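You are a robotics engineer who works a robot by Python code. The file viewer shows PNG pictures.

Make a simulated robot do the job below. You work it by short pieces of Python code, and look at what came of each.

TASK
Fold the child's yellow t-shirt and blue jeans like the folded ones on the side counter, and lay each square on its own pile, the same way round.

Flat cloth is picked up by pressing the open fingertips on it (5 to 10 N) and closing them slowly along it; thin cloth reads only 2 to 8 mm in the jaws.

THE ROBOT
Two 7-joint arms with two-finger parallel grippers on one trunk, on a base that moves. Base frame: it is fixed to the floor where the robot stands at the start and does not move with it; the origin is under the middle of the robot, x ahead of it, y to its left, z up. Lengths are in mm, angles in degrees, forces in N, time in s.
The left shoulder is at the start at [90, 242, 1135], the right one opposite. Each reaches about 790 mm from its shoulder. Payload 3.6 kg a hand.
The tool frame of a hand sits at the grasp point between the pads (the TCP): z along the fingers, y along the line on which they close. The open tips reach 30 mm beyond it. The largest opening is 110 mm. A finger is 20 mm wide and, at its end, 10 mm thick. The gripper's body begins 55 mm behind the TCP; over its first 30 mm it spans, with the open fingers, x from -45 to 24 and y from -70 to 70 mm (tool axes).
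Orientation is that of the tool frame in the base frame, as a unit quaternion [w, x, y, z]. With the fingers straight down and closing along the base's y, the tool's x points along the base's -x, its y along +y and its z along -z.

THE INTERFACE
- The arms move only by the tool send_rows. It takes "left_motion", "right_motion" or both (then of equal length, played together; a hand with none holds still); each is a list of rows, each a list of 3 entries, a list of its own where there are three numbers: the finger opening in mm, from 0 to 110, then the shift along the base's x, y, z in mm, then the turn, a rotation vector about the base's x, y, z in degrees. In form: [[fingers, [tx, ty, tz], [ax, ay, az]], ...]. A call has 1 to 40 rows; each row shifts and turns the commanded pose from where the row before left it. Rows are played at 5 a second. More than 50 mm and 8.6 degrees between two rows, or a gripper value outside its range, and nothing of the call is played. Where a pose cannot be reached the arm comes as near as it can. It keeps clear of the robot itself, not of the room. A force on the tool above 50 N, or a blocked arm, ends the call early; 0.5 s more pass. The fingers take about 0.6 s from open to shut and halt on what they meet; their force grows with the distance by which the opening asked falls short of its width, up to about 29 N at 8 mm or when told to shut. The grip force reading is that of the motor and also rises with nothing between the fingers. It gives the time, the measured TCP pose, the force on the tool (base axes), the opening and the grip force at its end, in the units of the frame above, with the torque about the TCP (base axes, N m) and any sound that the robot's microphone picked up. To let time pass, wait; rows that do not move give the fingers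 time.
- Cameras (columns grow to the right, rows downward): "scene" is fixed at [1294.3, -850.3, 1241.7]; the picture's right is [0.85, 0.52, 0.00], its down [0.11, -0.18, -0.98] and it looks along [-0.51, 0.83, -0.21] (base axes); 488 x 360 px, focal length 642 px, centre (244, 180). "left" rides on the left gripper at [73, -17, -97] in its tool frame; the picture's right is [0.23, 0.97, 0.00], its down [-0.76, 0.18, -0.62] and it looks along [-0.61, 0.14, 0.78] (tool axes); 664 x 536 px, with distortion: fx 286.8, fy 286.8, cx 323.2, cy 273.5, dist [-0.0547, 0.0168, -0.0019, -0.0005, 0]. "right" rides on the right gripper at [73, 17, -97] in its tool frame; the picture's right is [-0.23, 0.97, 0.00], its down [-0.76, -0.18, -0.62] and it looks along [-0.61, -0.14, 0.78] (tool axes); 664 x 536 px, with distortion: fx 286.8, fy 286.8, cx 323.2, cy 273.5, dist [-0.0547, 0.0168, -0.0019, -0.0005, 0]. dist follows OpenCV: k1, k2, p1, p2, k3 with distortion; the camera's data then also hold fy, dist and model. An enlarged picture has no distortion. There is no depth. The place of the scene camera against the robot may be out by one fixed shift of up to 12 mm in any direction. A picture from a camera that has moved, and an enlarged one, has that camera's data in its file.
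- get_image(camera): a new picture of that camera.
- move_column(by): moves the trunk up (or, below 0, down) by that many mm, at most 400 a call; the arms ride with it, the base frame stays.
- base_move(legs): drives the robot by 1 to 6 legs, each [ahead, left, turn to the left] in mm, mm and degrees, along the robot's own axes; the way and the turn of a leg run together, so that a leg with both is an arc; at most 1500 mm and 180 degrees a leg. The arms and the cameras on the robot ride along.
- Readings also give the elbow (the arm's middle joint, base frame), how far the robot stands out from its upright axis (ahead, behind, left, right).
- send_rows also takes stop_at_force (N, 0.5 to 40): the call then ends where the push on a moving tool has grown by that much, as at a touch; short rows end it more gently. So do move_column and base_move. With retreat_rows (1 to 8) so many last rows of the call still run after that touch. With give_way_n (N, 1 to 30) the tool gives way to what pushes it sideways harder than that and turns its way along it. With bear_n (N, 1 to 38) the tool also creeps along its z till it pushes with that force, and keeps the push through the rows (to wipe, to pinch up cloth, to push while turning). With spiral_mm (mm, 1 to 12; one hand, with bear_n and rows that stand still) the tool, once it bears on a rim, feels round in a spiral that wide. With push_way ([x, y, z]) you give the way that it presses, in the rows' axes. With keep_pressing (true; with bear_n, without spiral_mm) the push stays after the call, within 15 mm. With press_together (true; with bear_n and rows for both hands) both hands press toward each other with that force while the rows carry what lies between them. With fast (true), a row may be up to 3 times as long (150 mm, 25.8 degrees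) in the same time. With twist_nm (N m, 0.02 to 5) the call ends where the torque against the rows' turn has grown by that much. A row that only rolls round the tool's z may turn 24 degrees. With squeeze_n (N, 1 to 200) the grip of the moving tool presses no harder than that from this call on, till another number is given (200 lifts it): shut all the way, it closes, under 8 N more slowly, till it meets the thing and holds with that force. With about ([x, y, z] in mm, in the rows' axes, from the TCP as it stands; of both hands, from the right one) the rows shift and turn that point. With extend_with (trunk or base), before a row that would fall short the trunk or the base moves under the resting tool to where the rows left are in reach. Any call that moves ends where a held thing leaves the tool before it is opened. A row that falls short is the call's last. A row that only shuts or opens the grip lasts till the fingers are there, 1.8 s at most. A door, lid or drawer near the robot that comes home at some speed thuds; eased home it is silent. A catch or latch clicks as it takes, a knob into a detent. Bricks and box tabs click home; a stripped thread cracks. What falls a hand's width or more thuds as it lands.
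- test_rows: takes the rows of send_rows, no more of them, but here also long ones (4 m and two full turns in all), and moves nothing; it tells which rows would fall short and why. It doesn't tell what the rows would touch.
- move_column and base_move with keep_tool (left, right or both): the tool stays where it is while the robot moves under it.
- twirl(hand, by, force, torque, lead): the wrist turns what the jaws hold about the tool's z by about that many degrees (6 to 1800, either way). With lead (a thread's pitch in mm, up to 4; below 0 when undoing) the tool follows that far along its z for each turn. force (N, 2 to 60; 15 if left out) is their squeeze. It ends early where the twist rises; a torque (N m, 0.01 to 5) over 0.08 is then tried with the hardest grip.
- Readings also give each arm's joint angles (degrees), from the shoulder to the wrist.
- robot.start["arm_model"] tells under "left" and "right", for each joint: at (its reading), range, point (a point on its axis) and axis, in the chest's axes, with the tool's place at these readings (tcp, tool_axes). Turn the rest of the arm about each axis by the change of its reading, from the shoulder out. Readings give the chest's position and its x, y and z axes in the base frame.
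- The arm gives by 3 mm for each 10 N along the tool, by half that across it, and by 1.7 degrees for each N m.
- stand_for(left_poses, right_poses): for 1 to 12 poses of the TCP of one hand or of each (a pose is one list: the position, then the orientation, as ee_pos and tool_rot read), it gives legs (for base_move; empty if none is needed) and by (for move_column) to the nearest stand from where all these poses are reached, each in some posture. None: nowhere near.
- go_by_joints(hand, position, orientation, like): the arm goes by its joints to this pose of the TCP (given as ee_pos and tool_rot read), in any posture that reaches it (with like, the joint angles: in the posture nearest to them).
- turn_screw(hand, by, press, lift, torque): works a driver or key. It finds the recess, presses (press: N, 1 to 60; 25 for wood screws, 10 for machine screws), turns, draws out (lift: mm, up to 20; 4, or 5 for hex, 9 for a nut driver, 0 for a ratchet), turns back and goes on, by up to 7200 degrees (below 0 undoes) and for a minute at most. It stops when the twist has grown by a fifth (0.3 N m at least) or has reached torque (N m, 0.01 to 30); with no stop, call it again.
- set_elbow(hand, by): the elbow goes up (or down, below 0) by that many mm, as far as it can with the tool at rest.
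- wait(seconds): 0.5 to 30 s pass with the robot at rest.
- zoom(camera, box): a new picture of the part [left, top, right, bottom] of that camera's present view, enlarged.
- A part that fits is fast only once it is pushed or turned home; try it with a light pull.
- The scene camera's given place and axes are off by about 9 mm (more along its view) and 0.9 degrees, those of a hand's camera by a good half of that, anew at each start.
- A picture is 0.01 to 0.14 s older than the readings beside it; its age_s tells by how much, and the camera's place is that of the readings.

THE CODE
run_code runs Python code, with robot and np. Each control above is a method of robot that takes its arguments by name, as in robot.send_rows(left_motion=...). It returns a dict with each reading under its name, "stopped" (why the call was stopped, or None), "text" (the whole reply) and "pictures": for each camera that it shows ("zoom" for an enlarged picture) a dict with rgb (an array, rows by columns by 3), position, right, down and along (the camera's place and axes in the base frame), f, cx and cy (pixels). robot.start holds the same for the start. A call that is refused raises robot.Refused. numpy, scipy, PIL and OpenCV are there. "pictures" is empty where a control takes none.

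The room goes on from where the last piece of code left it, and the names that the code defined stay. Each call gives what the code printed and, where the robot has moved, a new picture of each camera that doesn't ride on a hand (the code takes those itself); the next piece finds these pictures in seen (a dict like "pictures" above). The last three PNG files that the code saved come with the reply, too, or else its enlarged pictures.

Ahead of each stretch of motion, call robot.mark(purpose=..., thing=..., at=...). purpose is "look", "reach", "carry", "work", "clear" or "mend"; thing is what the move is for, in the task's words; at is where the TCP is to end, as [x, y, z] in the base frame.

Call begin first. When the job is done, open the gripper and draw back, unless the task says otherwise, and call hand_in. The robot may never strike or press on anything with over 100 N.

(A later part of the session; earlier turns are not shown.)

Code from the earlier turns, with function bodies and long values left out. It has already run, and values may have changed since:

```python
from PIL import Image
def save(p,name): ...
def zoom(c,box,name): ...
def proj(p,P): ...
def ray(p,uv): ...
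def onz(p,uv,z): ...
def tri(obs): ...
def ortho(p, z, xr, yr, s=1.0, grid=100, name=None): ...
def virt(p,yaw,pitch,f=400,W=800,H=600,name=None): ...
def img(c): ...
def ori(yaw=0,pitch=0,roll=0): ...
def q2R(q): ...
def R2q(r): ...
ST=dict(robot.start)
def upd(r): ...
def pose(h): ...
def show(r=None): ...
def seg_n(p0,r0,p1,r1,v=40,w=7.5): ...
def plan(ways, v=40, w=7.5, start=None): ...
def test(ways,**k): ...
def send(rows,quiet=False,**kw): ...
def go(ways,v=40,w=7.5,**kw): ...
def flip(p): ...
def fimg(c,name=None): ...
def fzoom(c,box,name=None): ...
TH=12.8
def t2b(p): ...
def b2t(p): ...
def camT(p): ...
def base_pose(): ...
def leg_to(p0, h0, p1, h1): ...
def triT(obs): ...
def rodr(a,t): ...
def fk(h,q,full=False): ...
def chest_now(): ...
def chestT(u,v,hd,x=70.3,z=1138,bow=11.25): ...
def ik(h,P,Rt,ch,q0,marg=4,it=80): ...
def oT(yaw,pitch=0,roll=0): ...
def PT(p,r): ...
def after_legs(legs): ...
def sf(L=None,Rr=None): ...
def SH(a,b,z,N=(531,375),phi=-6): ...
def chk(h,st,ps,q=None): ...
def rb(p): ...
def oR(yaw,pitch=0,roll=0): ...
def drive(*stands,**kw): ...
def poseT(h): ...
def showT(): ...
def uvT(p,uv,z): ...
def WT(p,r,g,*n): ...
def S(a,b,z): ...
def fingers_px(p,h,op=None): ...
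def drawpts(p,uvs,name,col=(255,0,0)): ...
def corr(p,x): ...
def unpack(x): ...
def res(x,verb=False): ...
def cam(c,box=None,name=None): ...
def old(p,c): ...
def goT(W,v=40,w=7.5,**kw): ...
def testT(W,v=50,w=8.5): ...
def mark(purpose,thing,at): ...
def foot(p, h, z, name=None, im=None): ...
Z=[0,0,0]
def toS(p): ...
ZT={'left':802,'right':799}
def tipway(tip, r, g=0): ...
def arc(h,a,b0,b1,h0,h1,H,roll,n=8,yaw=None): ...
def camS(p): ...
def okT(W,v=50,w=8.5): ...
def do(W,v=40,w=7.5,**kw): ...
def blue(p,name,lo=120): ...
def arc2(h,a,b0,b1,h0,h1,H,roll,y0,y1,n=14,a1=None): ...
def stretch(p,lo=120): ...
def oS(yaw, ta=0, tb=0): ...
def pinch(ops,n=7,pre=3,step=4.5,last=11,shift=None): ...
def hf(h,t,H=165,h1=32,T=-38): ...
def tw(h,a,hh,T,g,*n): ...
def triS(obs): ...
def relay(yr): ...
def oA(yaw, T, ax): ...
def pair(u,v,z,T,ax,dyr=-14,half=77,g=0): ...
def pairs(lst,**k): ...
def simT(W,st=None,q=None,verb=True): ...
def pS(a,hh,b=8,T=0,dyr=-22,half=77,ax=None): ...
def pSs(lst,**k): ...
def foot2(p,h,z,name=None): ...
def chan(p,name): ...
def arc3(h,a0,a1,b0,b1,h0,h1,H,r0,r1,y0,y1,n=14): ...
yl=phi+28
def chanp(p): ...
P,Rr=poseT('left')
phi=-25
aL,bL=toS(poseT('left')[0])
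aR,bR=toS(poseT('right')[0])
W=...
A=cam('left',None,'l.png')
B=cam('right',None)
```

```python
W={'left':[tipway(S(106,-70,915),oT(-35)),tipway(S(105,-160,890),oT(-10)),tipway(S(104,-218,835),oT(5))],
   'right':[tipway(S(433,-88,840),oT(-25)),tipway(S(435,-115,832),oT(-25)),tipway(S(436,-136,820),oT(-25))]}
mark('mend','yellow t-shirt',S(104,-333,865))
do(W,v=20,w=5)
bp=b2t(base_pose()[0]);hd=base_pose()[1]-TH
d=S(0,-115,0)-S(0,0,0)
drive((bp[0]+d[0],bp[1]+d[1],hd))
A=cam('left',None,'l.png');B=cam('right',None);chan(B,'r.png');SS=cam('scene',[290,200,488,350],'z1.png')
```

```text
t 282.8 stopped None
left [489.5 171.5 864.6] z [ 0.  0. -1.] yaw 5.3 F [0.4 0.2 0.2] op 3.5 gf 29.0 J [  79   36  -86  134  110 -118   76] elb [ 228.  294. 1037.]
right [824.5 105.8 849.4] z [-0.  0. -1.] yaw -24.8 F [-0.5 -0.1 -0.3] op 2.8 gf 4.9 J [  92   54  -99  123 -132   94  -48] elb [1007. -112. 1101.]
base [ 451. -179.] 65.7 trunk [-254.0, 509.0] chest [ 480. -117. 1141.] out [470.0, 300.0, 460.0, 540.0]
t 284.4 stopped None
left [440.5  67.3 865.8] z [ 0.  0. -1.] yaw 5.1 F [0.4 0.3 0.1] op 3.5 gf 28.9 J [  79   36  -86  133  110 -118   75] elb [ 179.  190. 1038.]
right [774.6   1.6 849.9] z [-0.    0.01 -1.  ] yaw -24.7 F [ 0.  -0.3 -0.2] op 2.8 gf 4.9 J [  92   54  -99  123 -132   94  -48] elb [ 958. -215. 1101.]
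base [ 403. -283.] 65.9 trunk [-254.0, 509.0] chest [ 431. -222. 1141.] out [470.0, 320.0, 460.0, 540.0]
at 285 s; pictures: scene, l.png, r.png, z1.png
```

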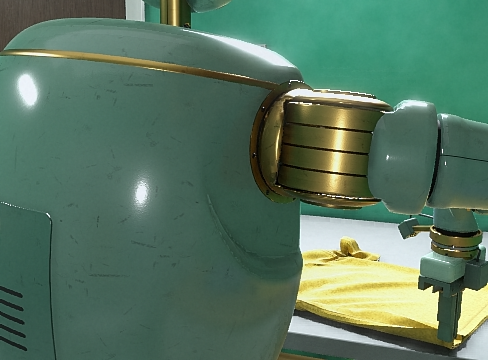

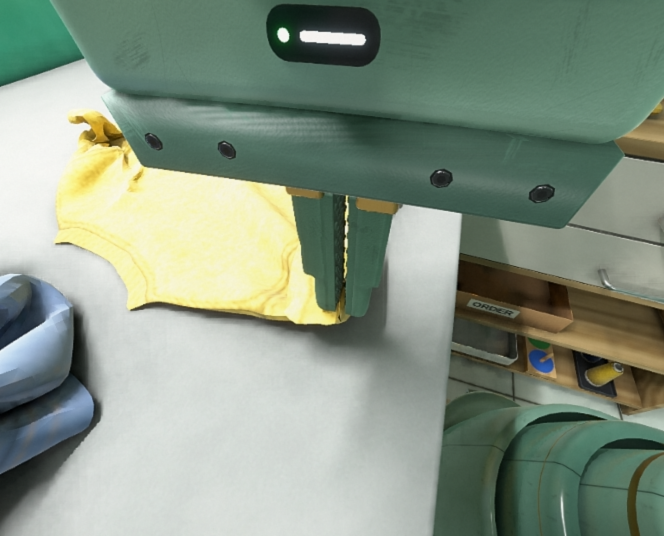

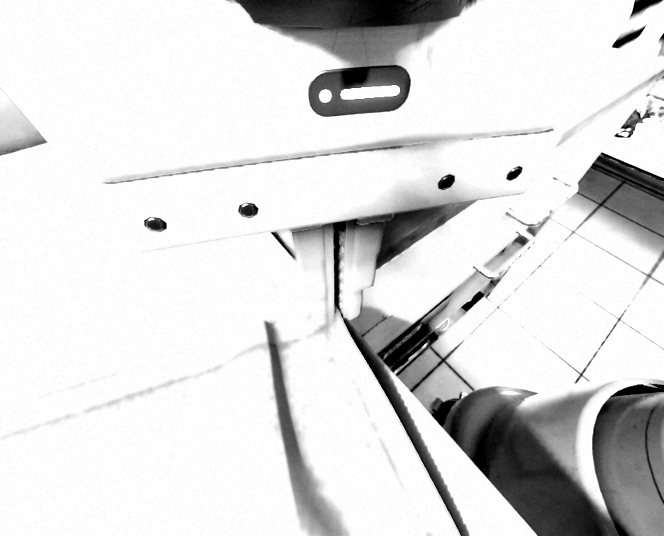

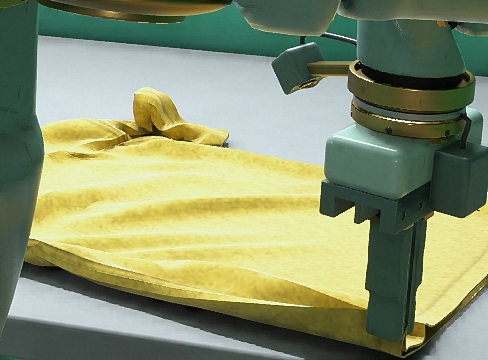

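```python
nk=onz(A,[(127,309),(55,243)],802);print('neck',nk.round(),np.linalg.norm(nk[0]-nk[1]))
print('near armhole top',onz(A,(243,311),815).round())
o1=ortho(A,802,(380,720),(0,500),s=1.6,grid=50);o2=ortho(SS,802,(500,860),(0,500),s=1.6,grid=50);o3=ortho(chanp(B),802,(680,950),(0,500),s=1.6,grid=50)
Image.fromarray(np.hstack([o1,o2,o3])).save('o1.png')
```

```text
neck [[406. 203. 802.]
 [433. 301. 802.]] 102.19812311677268
near armhole top [424. 123. 815.]
at 285 s; pictures: o1.png
```

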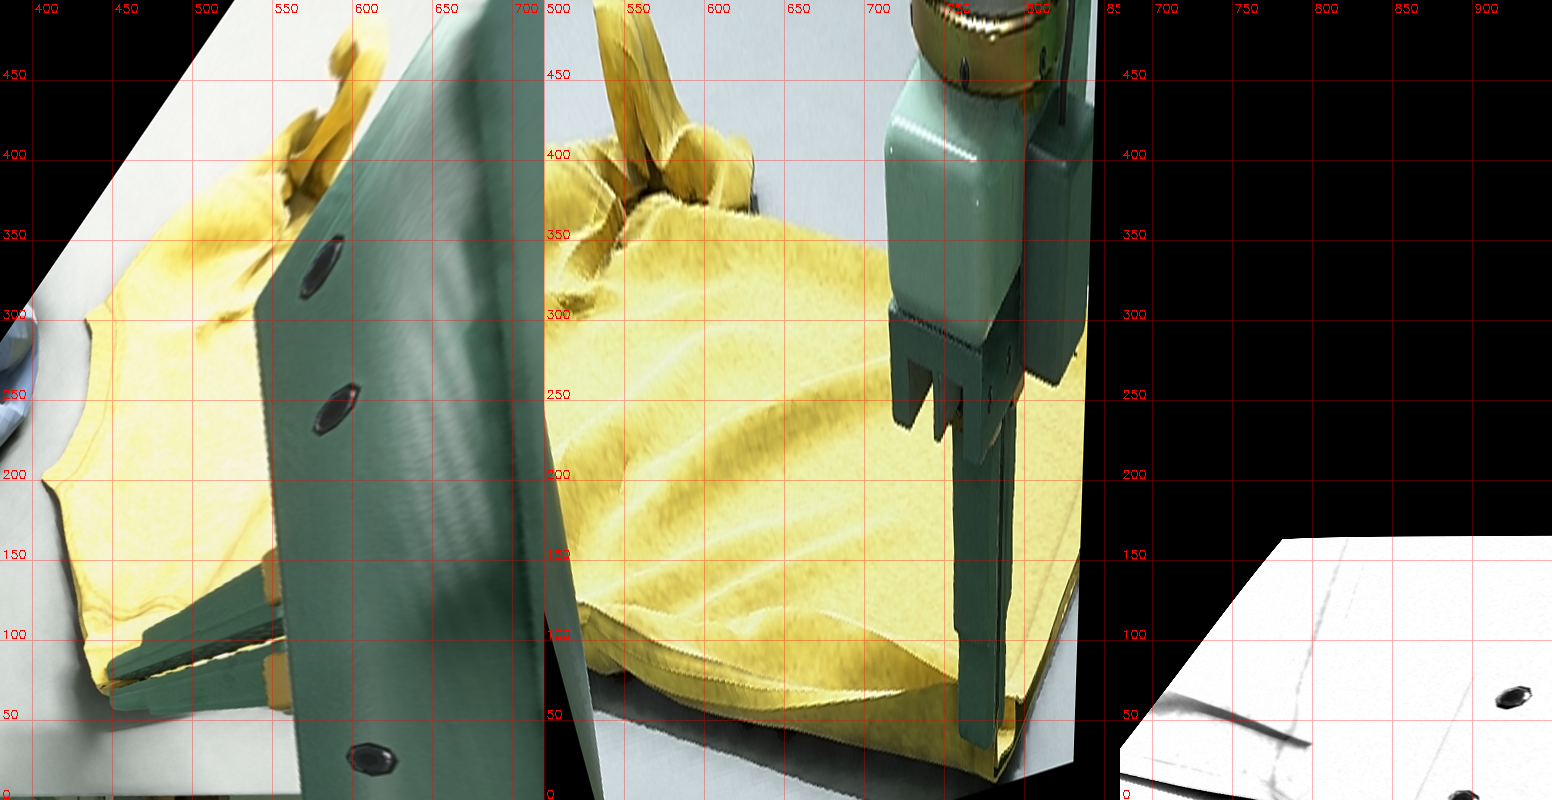

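```python
N0=(420,252);phi=-17
aL,bL=toS(poseT('left')[0]);aR,bR=toS(poseT('right')[0]);print(aL,bL,aR,bR)
Wf={'left':arc3('left',aL,92,bL,22,33,18,100,0,0,5,-49)[1:],'right':arc3('right',aR,420,bR,-62,20,12,42,0,0,-25,phi)[1:]}
mark('work','yellow t-shirt',Wf['left'][-1][0])
do(Wf)
A=cam('left',None,'l.png');B=cam('right',None);SS=cam('scene',[290,200,488,350],'z1.png')
o1=ortho(camS(A),806,(-30,300),(-150,150),s=2,grid=50);o2=ortho(camS(SS),803,(100,460),(-150,150),s=2,grid=50);o3=ortho(camS(chanp(B)),806,(320,470),(-150,150),s=2,grid=50)
Image.fromarray(np.hstack([o1,o2,o3])).save('o1.png')
```

```text
73.6 -170.7 412.3 -135.8
t 287.8 stopped None
left [515.  246.8 849.4] z [-0. -0. -1.] yaw -48.8 F [ 0.2 -0.3  0.3] op 3.5 gf 28.5 J [  70   23  -63   89  106 -127  -13] elb [237. 175. 996.]
right [803.9  70.9 840.8] z [-0.   -0.01 -1.  ] yaw -16.9 F [-0.1 -0.2  0.4] op 2.8 gf 5.2 J [  93   46  -99  104 -126   92  -65] elb [ 943. -173. 1101.]
base [ 403. -283.] 66.0 trunk [-254.0, 509.0] chest [ 432. -221. 1141.] out [590.0, 320.0, 410.0, 520.0]
at 288 s; pictures: scene, l.png, z1.png, o1.png
```

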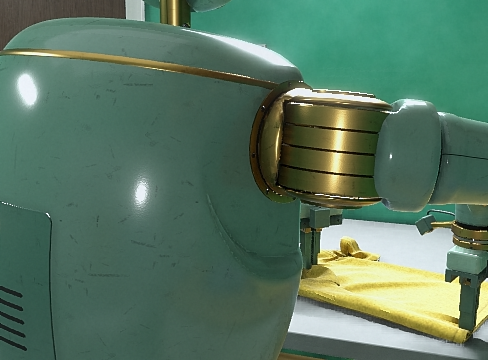

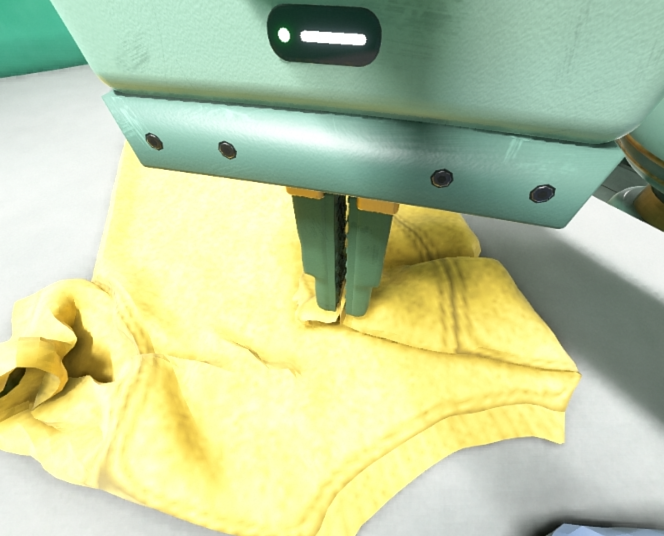

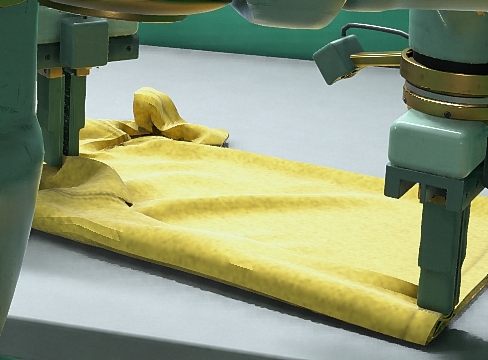

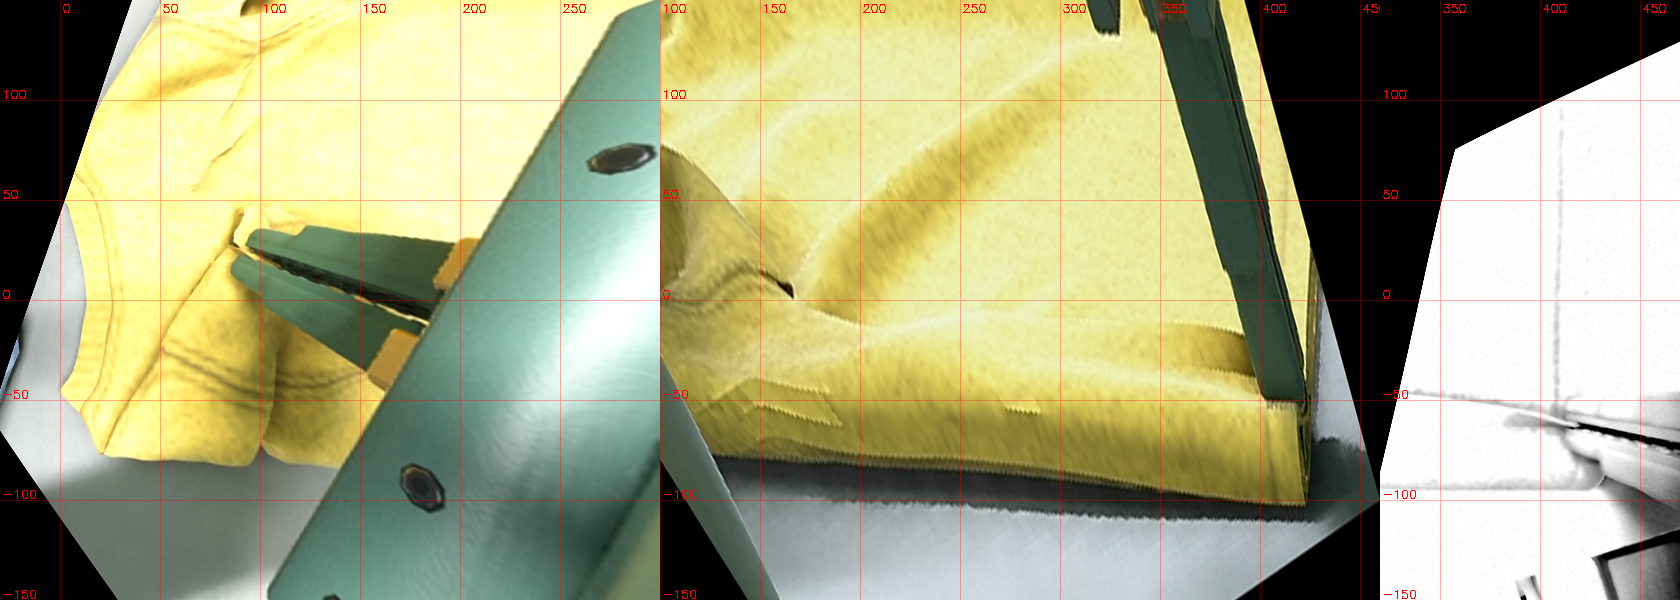

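```python
showT()
A=cam('left',None);A2=cam('left',[300,200,620,460],'l.png');B2=cam('right',[150,200,560,536]);chan(B2,'r.png');SS=cam('scene',[290,225,488,350],'z1.png')
print('neck',toS(onz(A,[(564,441)],802)),'fold top',toS(onz(A,[(579,373),(497,260),(479,252)],808)))
print('far edge',toS(onz(A,[(93,281),(125,145)],802)))
```

```text
t 287.8 stopped None
left [515.  246.8 849.4] z [-0. -0. -1.] yaw -48.8 F [ 0.2 -0.3  0.3] op 3.5 gf 28.5 J [  70   23  -63   89  106 -127  -13] elb [237. 175. 996.]
right [803.9  70.9 840.8] z [-0.   -0.01 -1.  ] yaw -16.9 F [-0.1 -0.2  0.4] op 2.8 gf 5.2 J [  93   46  -99  104 -126   92  -65] elb [ 943. -173. 1101.]
base [ 403. -283.] 66.0 trunk [-254.0, 509.0] chest [ 432. -221. 1141.] out [590.0, 320.0, 410.0, 520.0]
neck [[ -0.5 -49.6]] fold top [[ 20.4 -74.7]
 [ 92.7 -80.4]
 [102.  -73.2]]
far edge [[161.6 165. ]
 [330.9 166.6]]
at 288 s; pictures: l.png, r.png, z1.png
```

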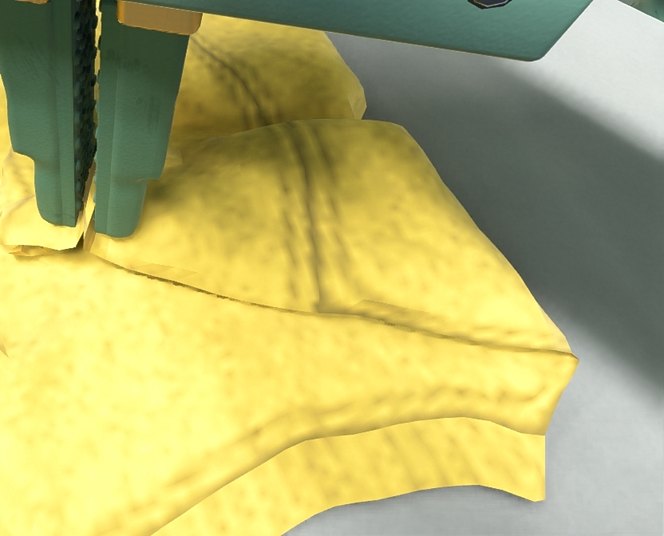

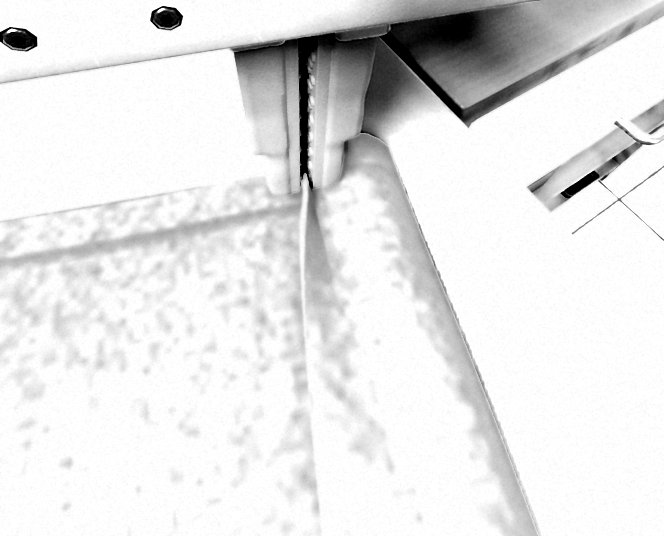

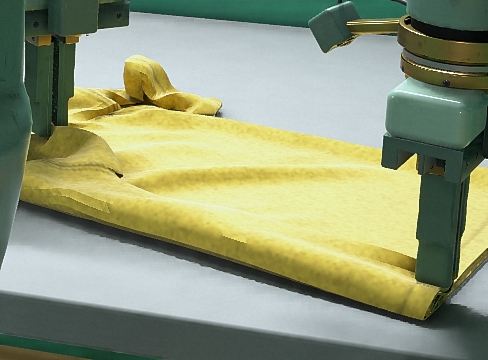

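```python
W={'left':[tipway(S(92,20,820),oT(-49))+(4,)],'right':[tipway(S(445,-56,811),oT(phi))+(4,)]}
mark('work','yellow t-shirt',W['right'][0][0])
do(W)
A=cam('left',None,'l.png');SS=cam('scene',[290,225,488,350],'z1.png');B2=cam('right',[150,200,560,536]);chan(B2,'r.png')
```

```text
t 289.0 stopped None
left [513.9 244.3 850.9] z [ 0. -0. -1.] yaw -49.1 F [ 0.6 -0.4  0.3] op 3.5 gf 28.8 J [  70   23  -64   90  106 -127  -13] elb [236. 175. 997.]
right [829.2  67.3 840.6] z [ 0.    0.01 -1.  ] yaw -16.9 F [-0.9  0.2 -0.2] op 2.8 gf 4.7 J [  94   49 -100  103 -126   91  -69] elb [ 949. -188. 1103.]
base [ 403. -283.] 66.0 trunk [-254.0, 509.0] chest [ 431. -221. 1141.] out [590.0, 320.0, 410.0, 530.0]
at 289 s; pictures: scene, l.png, z1.png, r.png
```

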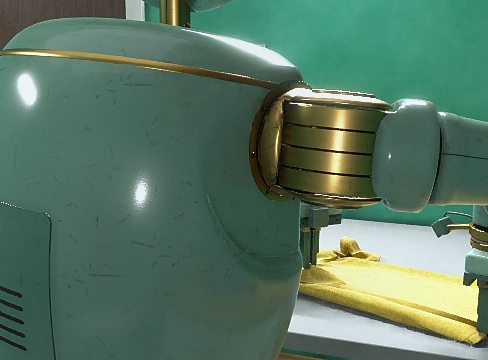

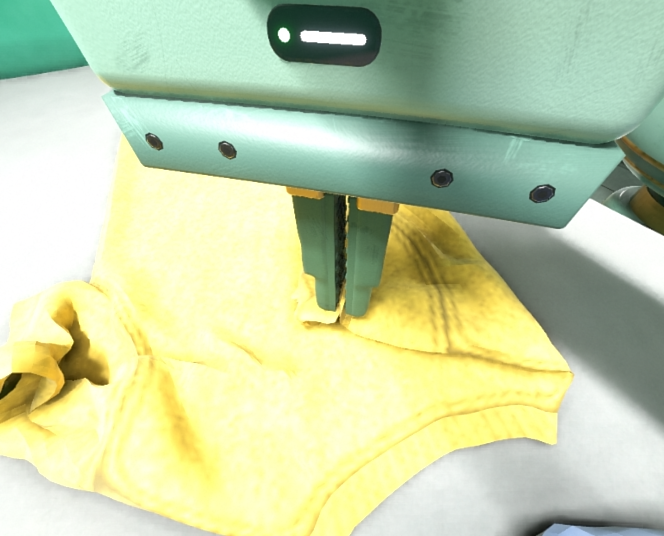

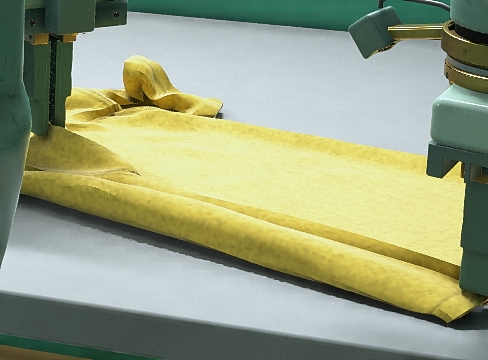

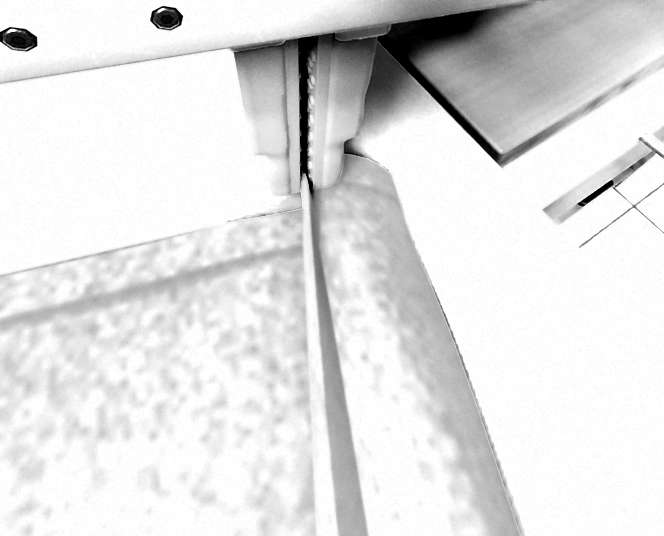

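```python
W={'left':[tipway(S(98,30,820),oT(-49),22)+(4,),tipway(S(108,46,845),oT(-45),28)+(3,),(S(70,60,1010),oT(phi-5,0),100)],
   'right':[tipway(S(443,-45,812),oT(phi),22)+(4,),tipway(S(441,-25,838),oT(phi),28)+(3,),(S(370,20,1005),oT(phi),100)]}
mark('clear','yellow t-shirt',W['left'][-1][0])
do(W)
A=cam('left',None);A2=cam('left',[120,200,560,536],'l.png');B=cam('right',None);SS=cam('scene',[290,225,488,350],'z1.png')
o1=ortho(camS(A),806,(-30,330),(-130,290),s=2,grid=50);o2=ortho(camS(stretch(B)),804,(300,500),(-130,290),s=2,grid=50)
Image.fromarray(np.hstack([o1,o2])).save('o1.png')
```

```text
t 291.9 stopped None
left [ 503.2  288.9 1009.7] z [-0.  0. -1.] yaw -21.9 F [ 0.3 -0.3  0.3] op 99.8 gf 0.1 J [  96   26  -70   83  134 -136   18] elb [ 237.  208. 1120.]
right [ 779.3  163.6 1005. ] z [ 0. -0. -1.] yaw -17.2 F [ 0.   0.1 -0.1] op 99.8 gf 0.1 J [ 112   30  -96   84 -116  110  -79] elb [ 895. -102. 1190.]
base [ 403. -283.] 66.0 trunk [-254.0, 509.0] chest [ 431. -221. 1141.] out [630.0, 320.0, 430.0, 440.0]
at 292 s; pictures: scene, l.png, z1.png, o1.png
```

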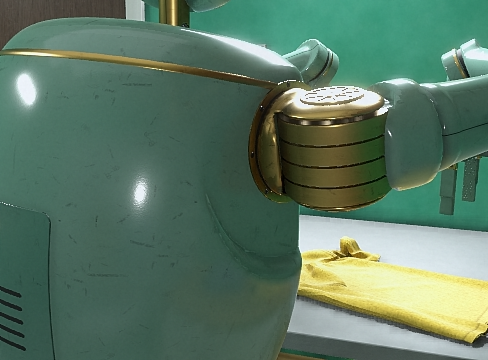

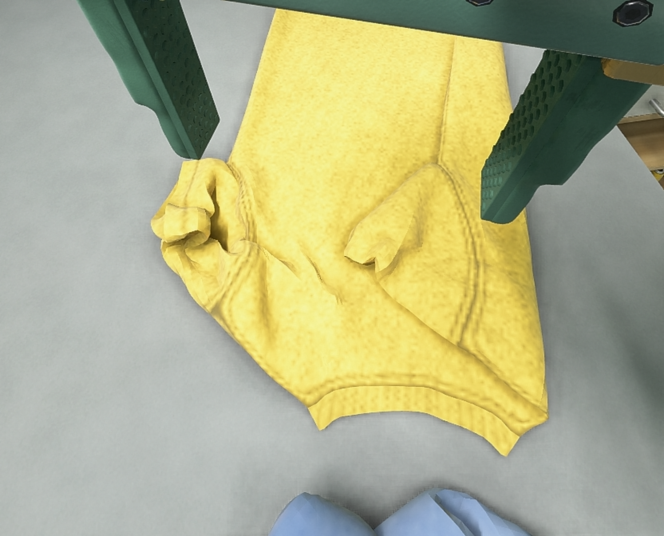

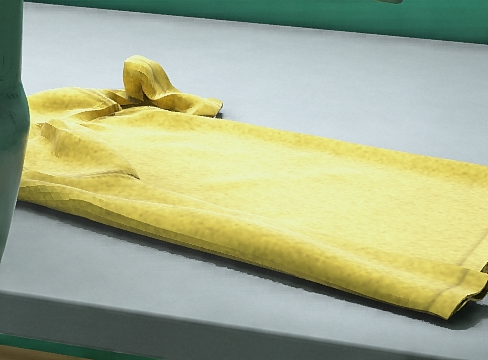

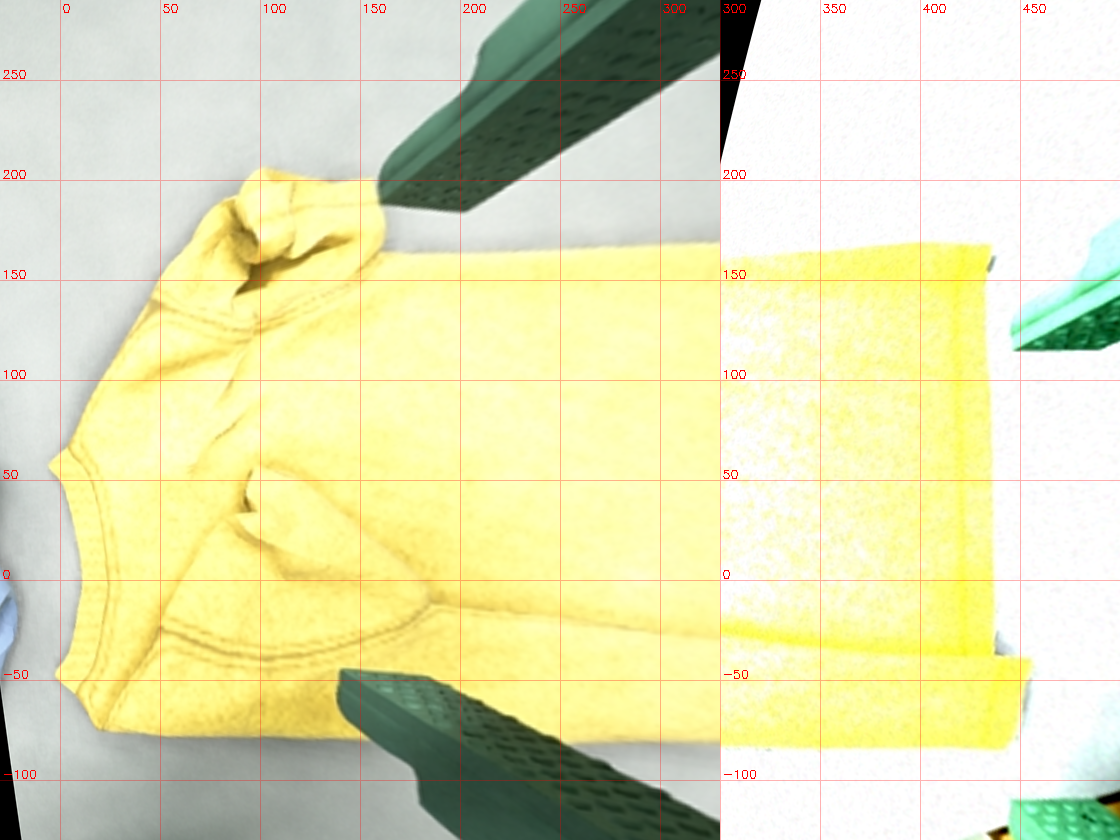

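```python
mark('mend','yellow t-shirt sleeve',S(140,262,838))
drive((436,-180,66))
W={'left':[tipway(S(86,112,850),oS(phi-20,0,8),0)],'right':[(S(275,105,850),oT(phi),0)]}
W2={'left':[tipway(S(88,118,809),oS(phi-20,0,10),0)+(3,),tipway(S(112,185,808),oS(phi-20,4,16),0)+(6,),tipway(S(142,268,806),oS(phi-20,6,22),0)+(7,),tipway(S(146,276,840),oS(phi-20,6,22),10),(S(105,200,930),oT(phi-33),34)]}
print(okT({'left':W['left']+W2['left'],'right':W['right']+[(S(275,105,832),None,0)]*5}))
```

```text
t 294.0 stopped None
left [ 538.7  392.8 1009.1] z [-0.  0. -1.] yaw -22.1 F [ 0.2 -0.   0.2] op 99.8 gf 0.1 J [  96   26  -70   83  134 -136   18] elb [ 272.  311. 1120.]
right [ 814.   266.8 1005. ] z [-0. -0. -1.] yaw -17.3 F [-0.1  0.1 -0.1] op 99.8 gf 0.1 J [ 112   30  -96   84 -116  110  -79] elb [ 929.    0. 1190.]
base [ 437. -181.] 65.8 trunk [-254.0, 509.0] chest [ 465. -117. 1141.] out [630.0, 290.0, 430.0, 440.0]
True
at 294 s; pictures: scene
```

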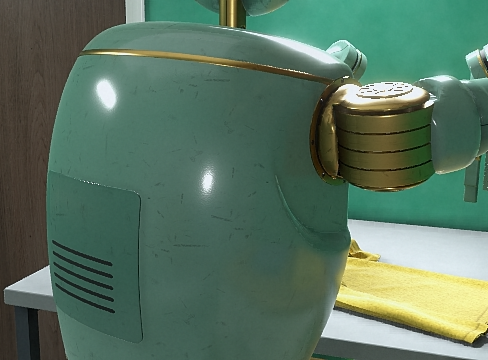

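```python
do({'left':[W['left'][0],W2['left'][0]],'right':[W['right'][0],(S(275,105,835),None,0)]})
send({'right':[[0,Z,Z]]*2},quiet=True,bear_n=4,keep_pressing=True);print(ST['right_ee_pos'],ST['right_contact_force'])
do({'left':W2['left'][1:]})
A=cam('left',None);A2=cam('left',[120,200,560,536],'l.png');SS=cam('scene',[330,225,488,350],'z1.png')
o1=ortho(camS(A),802,(0,300),(60,300),s=2.5,grid=50,name='o1.png')
```

```text
t 296.2 stopped None
left [536.7 333.1 839.1] z [ 0.05  0.16 -0.99] yaw -37.3 F [ 0.2 -0.1  0.6] op 0.0 gf 21.3 J [  66   28  -66  102   94 -122    2] elb [242. 271. 983.]
right [713.4 271.1 835.3] z [ 0. -0. -1.] yaw -17.2 F [-0.1 -0.1  0.2] op 0.0 gf 22.7 J [  92   18  -98   84 -125   94  -58] elb [ 883.   45. 1088.]
base [ 437. -181.] 65.8 trunk [-254.0, 509.0] chest [ 465. -118. 1141.] out [590.0, 290.0, 430.0, 380.0]
[973.5, 282.0, 832.4] [-0.1, 0.1, 0.1]
t 301.1 stopped None
left [579.  413.  930.3] z [ 0.    0.01 -1.  ] yaw -50.3 F [0.2 0.4 0.1] op 33.9 gf 0.0 J [  83   15  -60   70  113 -134  -20] elb [ 322.  293. 1054.]
right [713.4 271.6 828.5] z [ 0. -0. -1.] yaw -17.2 F [-0.  -0.9  3.8] op 0.0 gf 22.6 J [  92   18  -99   84 -126   93  -58] elb [ 882.   45. 1084.]
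base [ 437. -181.] 65.8 trunk [-254.0, 509.0] chest [ 465. -118. 1141.] out [660.0, 290.0, 380.0, 380.0]
at 301 s; pictures: scene, l.png, z1.png, o1.png
```

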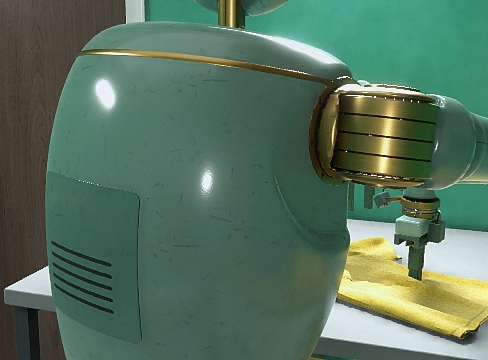

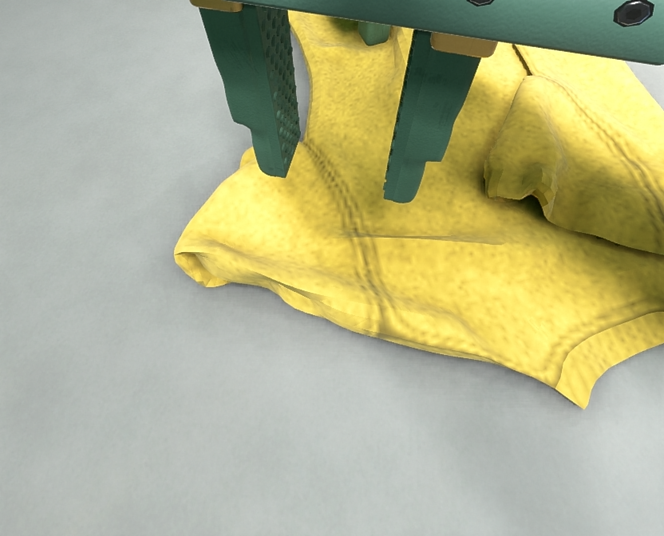

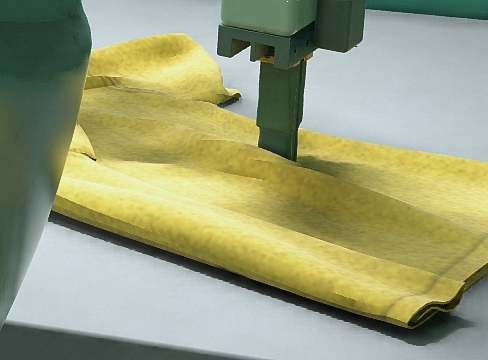

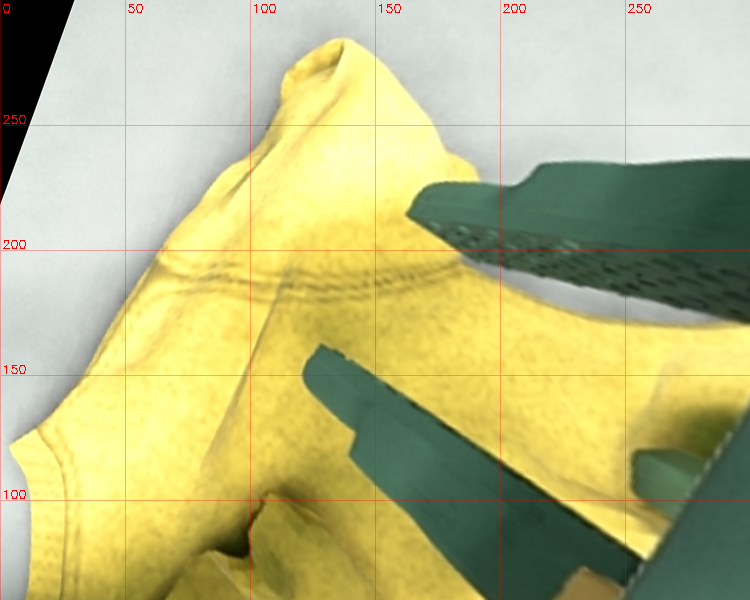

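```python
W={'left':[(S(60,150,1010),oT(-38),100)],'right':[(S(350,30,1000),oT(-28),100)]}
W={'left':[(poseT('left')[0]+[0,0,10],None,40)]+W['left'],'right':[(S(275,105,870),None,10)]+W['right']}
mark('reach','yellow t-shirt',W['right'][-1][0])
do(W)
A=cam('left',None);A2=cam('left',[120,200,560,536],'l.png');B=cam('right',None);SS=cam('scene',[330,225,488,350],'z1.png')
o1=ortho(A,804,(400,800),(0,520),s=1.6,grid=50);o2=ortho(stretch(B),804,(680,960),(0,520),s=1.6,grid=50)
Image.fromarray(np.hstack([o1,o2])).save('o1.png')
```

```text
t 303.0 stopped None
left [ 521.4  377.3 1009.6] z [-0.   -0.01 -1.  ] yaw -38.1 F [-0.1  0.1  0.3] op 99.8 gf 0.0 J [  94   29  -69   89  136 -138    7] elb [ 252.  312. 1116.]
right [764.5 177.2 998.2] z [-0.01  0.   -1.  ] yaw -28.0 F [ 0.   0.  -0.2] op 100.1 gf 0.0 J [ 111   39  -92  112 -117  110  -50] elb [ 958.  -38. 1181.]
base [ 437. -181.] 65.8 trunk [-254.0, 509.0] chest [ 466. -118. 1141.] out [610.0, 290.0, 440.0, 480.0]
at 303 s; pictures: scene, l.png, z1.png, o1.png
```

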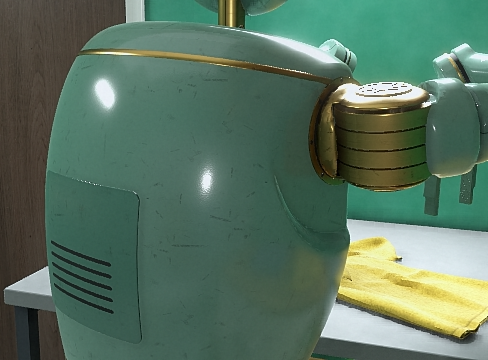

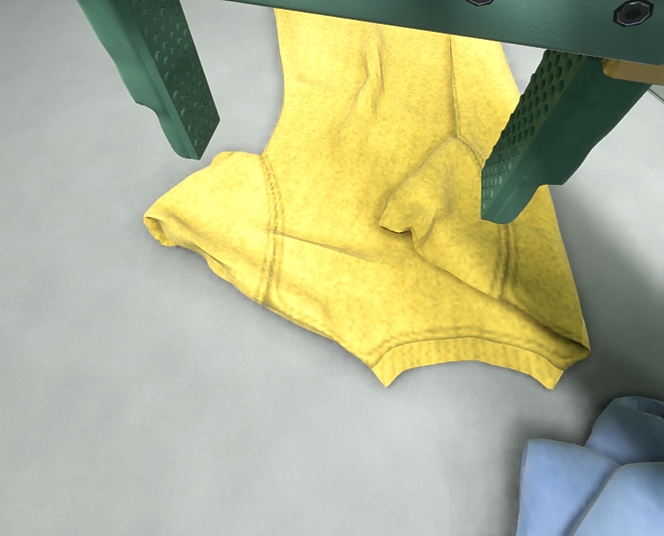

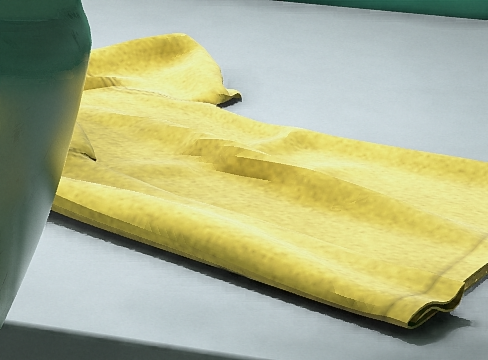

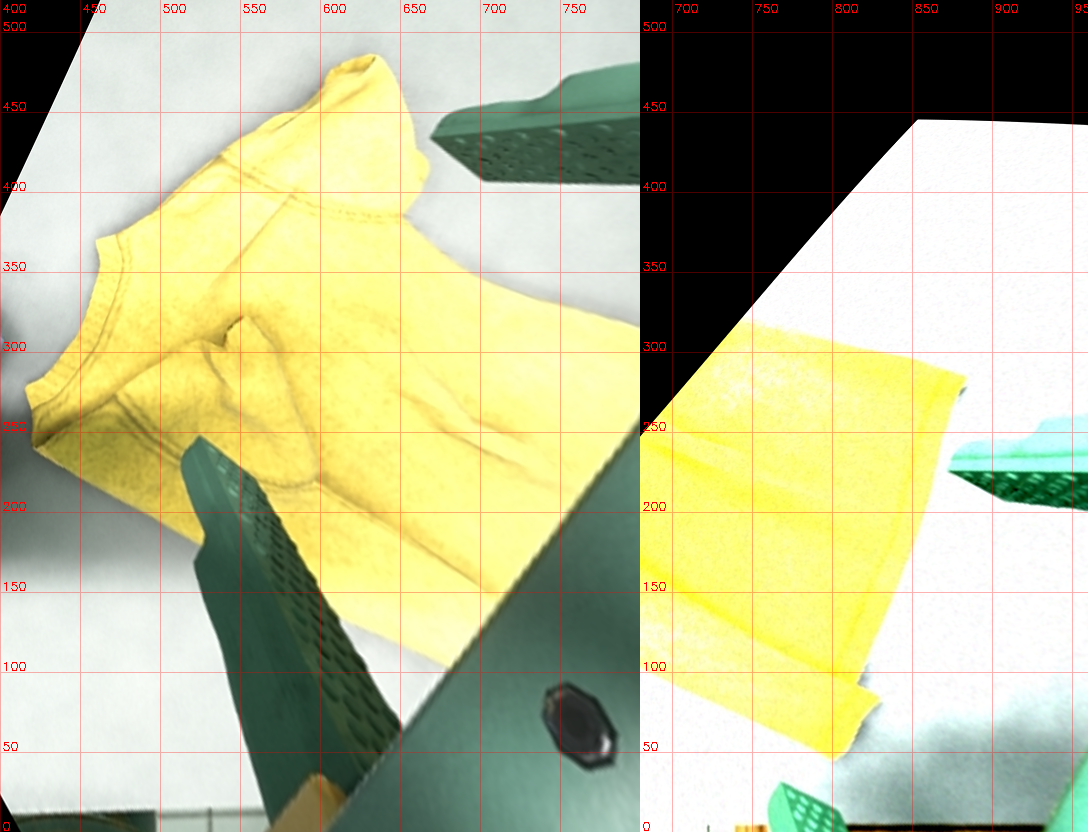

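```python
N0=(438,324);phi=-27
W={'left':[tipway([613,463,838],oT(-56,0,6),36)],'right':[([865,267,864],oT(-17),30)]}
mark('reach','yellow t-shirt',[613,463,834])
do(W)
A=cam('left',[180,200,500,450]);foot(A,'left',806,'l.png');B=cam('right',[180,200,500,450]);foot(chanp(B),'right',802,'r.png')
```

```text
t 304.6 stopped None
left [611.  461.7 867.2] z [ 0.09  0.06 -0.99] yaw -55.6 F [-0.1  0.1 -0.2] op 36.0 gf 0.0 J [  79    6  -53   48   88 -112  -52] elb [ 367.  272. 1036.]
right [864.  267.5 864. ] z [ 0.01 -0.   -1.  ] yaw -16.7 F [ 0.   0.1 -0.2] op 30.1 gf 0.1 J [  98   32 -100   78 -119   93  -80] elb [ 938.   -5. 1116.]
base [ 437. -181.] 65.8 trunk [-254.0, 509.0] chest [ 466. -118. 1141.] out [710.0, 290.0, 330.0, 460.0]
at 305 s; pictures: scene, l.png, r.png
```

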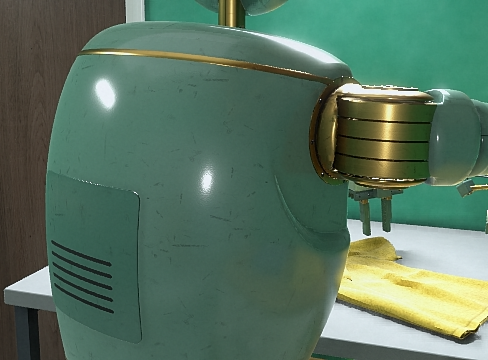

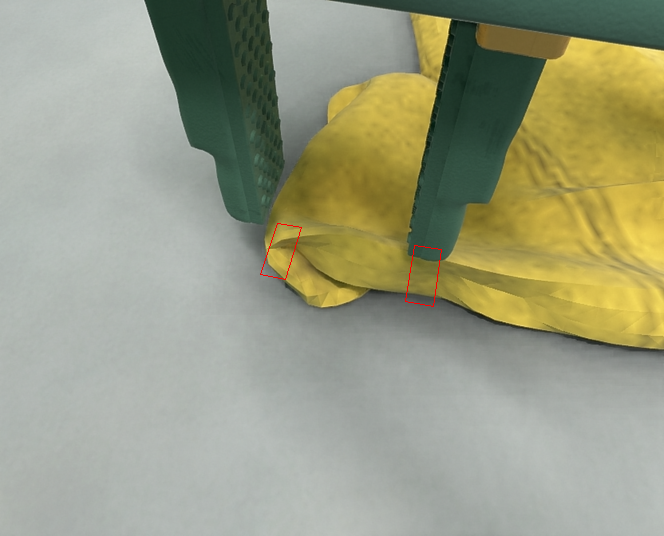

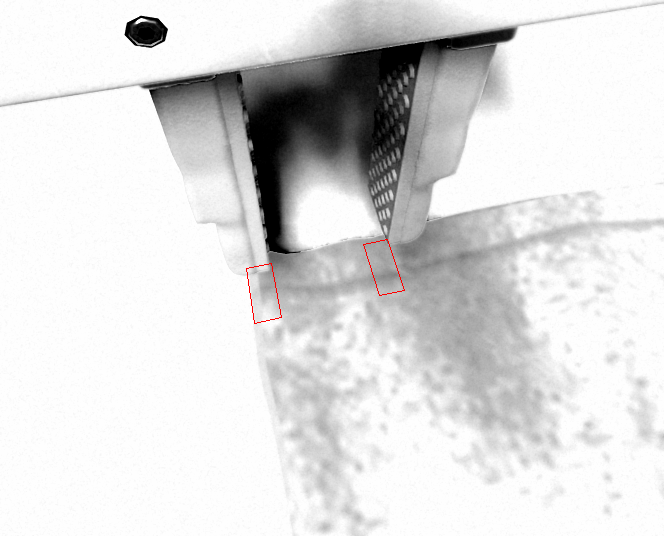

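```python
do({'left':[tipway([613,462,810],oT(-56,0,2),36)],'right':[([864,264,835],oT(-17),30)]},v=20)
pinch({'left':36,'right':30},n=7)
assert ST['left_opening']>1.5 and ST['right_opening']>1.5
aL,bL=toS(poseT('left')[0]);aR,bR=toS(poseT('right')[0]);print(aL,bL,aR,bR)
W={'left':[tipway(S(aL-2,bL+22,822),oT(phi-33,0,14))+(6,)],'right':[tipway(S(aR+27,bR+10,812),oT(phi+2,0,6))+(6,)]}
mark('work','yellow t-shirt',W['right'][0][0])
do(W)
A=cam('left',None,'l.png');B=cam('right',None);chan(B,'r.png');SS=cam('scene',[330,225,488,350],'z1.png')
```

```text
t 305.5 stopped None
left [611.5 460.6 840.7] z [ 0.03  0.02 -1.  ] yaw -56.2 F [0.2 0.2 0.6] op 36.0 gf 0.0 J [  80    1  -54   37   85 -110  -58] elb [ 390.  263. 1040.]
right [863.5 264.3 835.5] z [-0.  0. -1.] yaw -17.0 F [-0.4 -0.   0.5] op 30.1 gf 0.1 J [  94   32 -100   77 -119   90  -78] elb [ 937.   -7. 1099.]
base [ 437. -181.] 65.8 trunk [-254.0, 509.0] chest [ 465. -118. 1142.] out [710.0, 290.0, 310.0, 460.0]
t 307.9 [('left', 10.8, [-1.3, -1.6, 6.6]), ('right', 11.5, [-1.1, -2.2, 7.8])]
t 313.1 stopped None
left [611.9 461.3 835. ] z [ 0.03  0.02 -1.  ] yaw -56.0 F [0.3 0.2 7.2] op 3.1 gf 28.8 J [  80    1  -54   35   84 -107  -60] elb [ 394.  261. 1040.]
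right [863.2 263.2 828.6] z [-0.    0.01 -1.  ] yaw -17.4 F [ 0.5 -1.1  7.3] op 2.8 gf 5.8 J [  93   32 -100   76 -119   89  -78] elb [ 936.   -7. 1095.]
base [ 437. -181.] 65.8 trunk [-254.0, 509.0] chest [ 465. -119. 1142.] out [720.0, 290.0, 310.0, 450.0]
92.6 201.3 406.4 138.9
t 314.8 stopped None
left [613.6 478.3 847.3] z [ 0.2   0.12 -0.97] yaw -60.2 F [-0.  -0.6  0. ] op 2.8 gf 29.4 J [  75    9  -52   50   81 -100  -64] elb [ 351.  272. 1019.]
right [891.7 257.6 839. ] z [ 0.05  0.09 -1.  ] yaw -24.6 F [-0.  -0.1 -0.2] op 2.8 gf 4.9 J [  94   38  -99   82 -123   86  -68] elb [ 954.  -31. 1100.]
base [ 437. -181.] 65.8 trunk [-254.0, 509.0] chest [ 465. -118. 1141.] out [720.0, 290.0, 340.0, 480.0]
at 315 s; pictures: scene, l.png, r.png, z1.png
```

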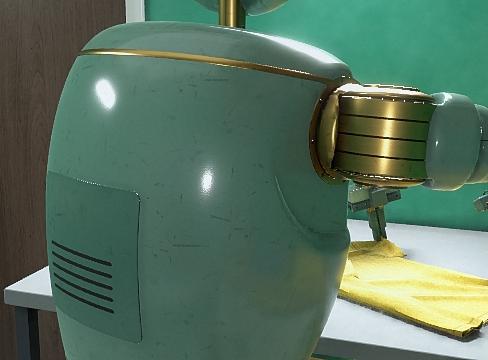

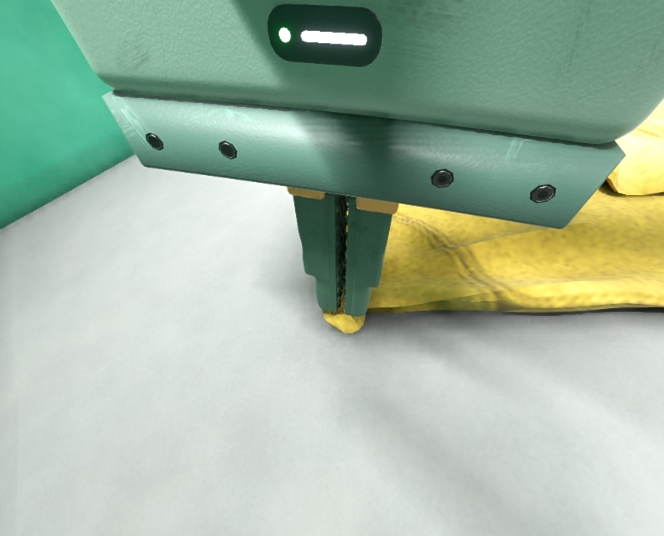

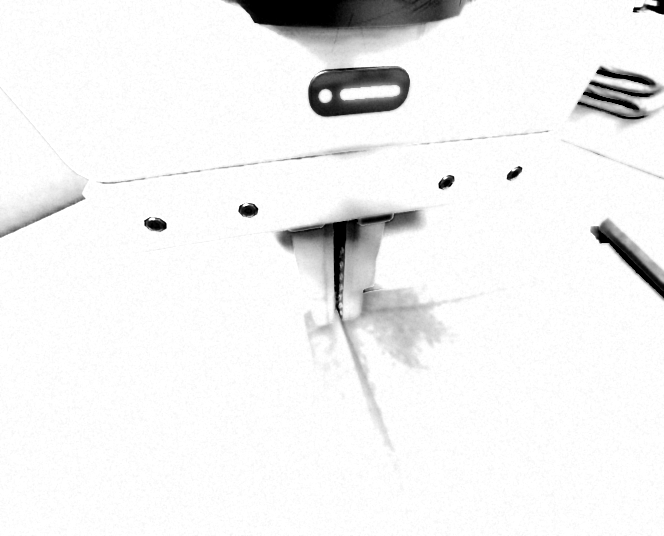

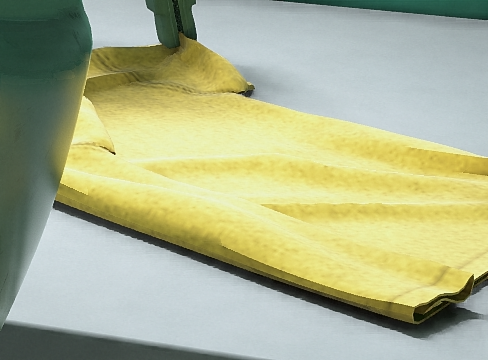

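```python
aL,bL=90.6,223;aR,bR=433,149
Wf={'left':arc3('left',aL,92,bL,2,20,24,100,14,38,phi-33,phi+28)[1:],'right':arc3('right',aR,431,bR,53,13,15,42,6,35,phi+2,phi)[1:]}
mark('work','yellow t-shirt',Wf['left'][-1][0])
do(Wf)
A=cam('left',None,'l0.png')
yl=phi+28
W={'left':[tipway(S(97,-8,ZT['left']+27),oT(yl,0,34),22)+(4,),tipway(S(106,-26,ZT['left']+54),oT(yl-8,0,20),28)+(4,),(S(50,10,1020),oT(phi,2,0),110)],
   'right':[tipway(S(431,44,ZT['right']+17),oT(phi,0,30),22)+(4,),tipway(S(431,26,ZT['right']+42),oT(phi,0,18),28)+(4,),(S(345,10,1010),oT(phi,0,0),110)]}
mark('clear','yellow t-shirt',W['left'][-1][0])
do(W)
A=cam('left',None);A2=cam('left',[170,200,520,536],'l.png');B=cam('right',None);SS=cam('scene',[330,230,488,360],'z1.png')
o1=ortho(camS(A),808,(-30,330),(-150,150),s=2,grid=50);o2=ortho(camS(stretch(B)),808,(250,480),(-150,150),s=2,grid=50)
Image.fromarray(np.hstack([o1,o2])).save('o1.png')
```

```text
TEST: right hand would fall short: row 14 (row 14: joint 3, 5 at its end (1 is at the shoulder); short by 6.0 mm and 2.0 degrees; another posture of the arm reaches the last pose; with extend_with the robot looks for a place from which the rows are in reach)
Traceback (most recent call last):
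  File "code114", line 5, in <module>
    do(Wf)
    ~~^^^^
  File "code32", line 10, in do
    if not okT(W): raise SystemExit('not in reach')
                   ^^^^^^^^^^^^^^^^^^^^^^^^^^^^^^^^
SystemExit: not in reach
at 315 s; pictures: scene
```

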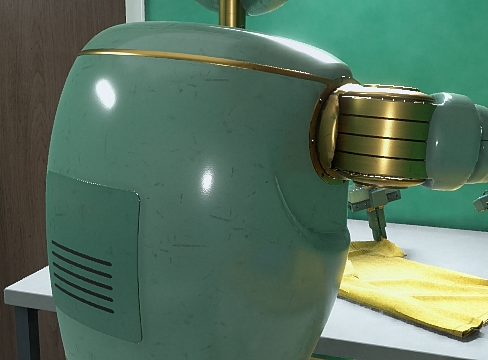

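```python
Wf={'left':arc3('left',aL,92,bL,2,20,24,100,14,38,phi-33,phi+28)[1:],'right':arc3('right',aR,431,bR,52,13,15,42,6,29,phi+2,phi)[1:]}
mark('work','yellow t-shirt',Wf['left'][-1][0])
do(Wf)
yl=phi+28
W={'left':[tipway(S(97,-8,ZT['left']+27),oT(yl,0,34),22)+(4,),tipway(S(106,-26,ZT['left']+54),oT(yl-8,0,20),28)+(4,),(S(50,10,1020),oT(phi,2,0),110)],
   'right':[tipway(S(431,43,ZT['right']+17),oT(phi,0,25),22)+(4,),tipway(S(431,25,ZT['right']+42),oT(phi,0,15),28)+(4,),(S(345,10,1010),oT(phi,0,0),110)]}
mark('clear','yellow t-shirt',W['left'][-1][0])
do(W)
A=cam('left',None);A2=cam('left',[170,200,520,536],'l.png');B=cam('right',None);SS=cam('scene',[330,230,488,360],'z1.png')
o1=ortho(camS(A),808,(-30,330),(-150,150),s=2,grid=50);o2=ortho(camS(stretch(B)),808,(250,480),(-150,150),s=2,grid=50)
Image.fromarray(np.hstack([o1,o2])).save('o1.png')
```

```text
t 318.4 stopped None
left [521.3 265.  849.4] z [-0.01  0.62 -0.78] yaw 0.9 F [-0.1 -1.1  0.2] op 2.4 gf 29.0 J [  74   24  -93  123   87 -146   86] elb [ 268.  282. 1004.]
right [838.8 161.9 839.8] z [ 0.22  0.43 -0.87] yaw -27.2 F [-0.1  0.  -0.1] op 2.8 gf 4.3 J [  90   54 -106  126 -164   83  -27] elb [ 992. -117. 1093.]
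base [ 437. -181.] 65.8 trunk [-254.0, 509.0] chest [ 465. -118. 1142.] out [510.0, 290.0, 400.0, 550.0]
t 322.3 stopped None
left [ 487.   310.7 1020.5] z [ 0.03 -0.02 -1.  ] yaw -26.8 F [ 0.1 -0.   0. ] op 109.5 gf 0.0 J [  93   38  -66  109  144 -138   31] elb [ 208.  309. 1113.]
right [ 750.3  176.6 1009.5] z [-0.    0.01 -1.  ] yaw -27.1 F [-0.  -0.2  0.1] op 109.9 gf 0.0 J [ 113   38  -92  112 -116  111  -49] elb [ 953.  -32. 1189.]
base [ 437. -181.] 65.8 trunk [-254.0, 509.0] chest [ 465. -118. 1141.] out [540.0, 290.0, 480.0, 470.0]
at 322 s; pictures: scene, l.png, z1.png, o1.png
```

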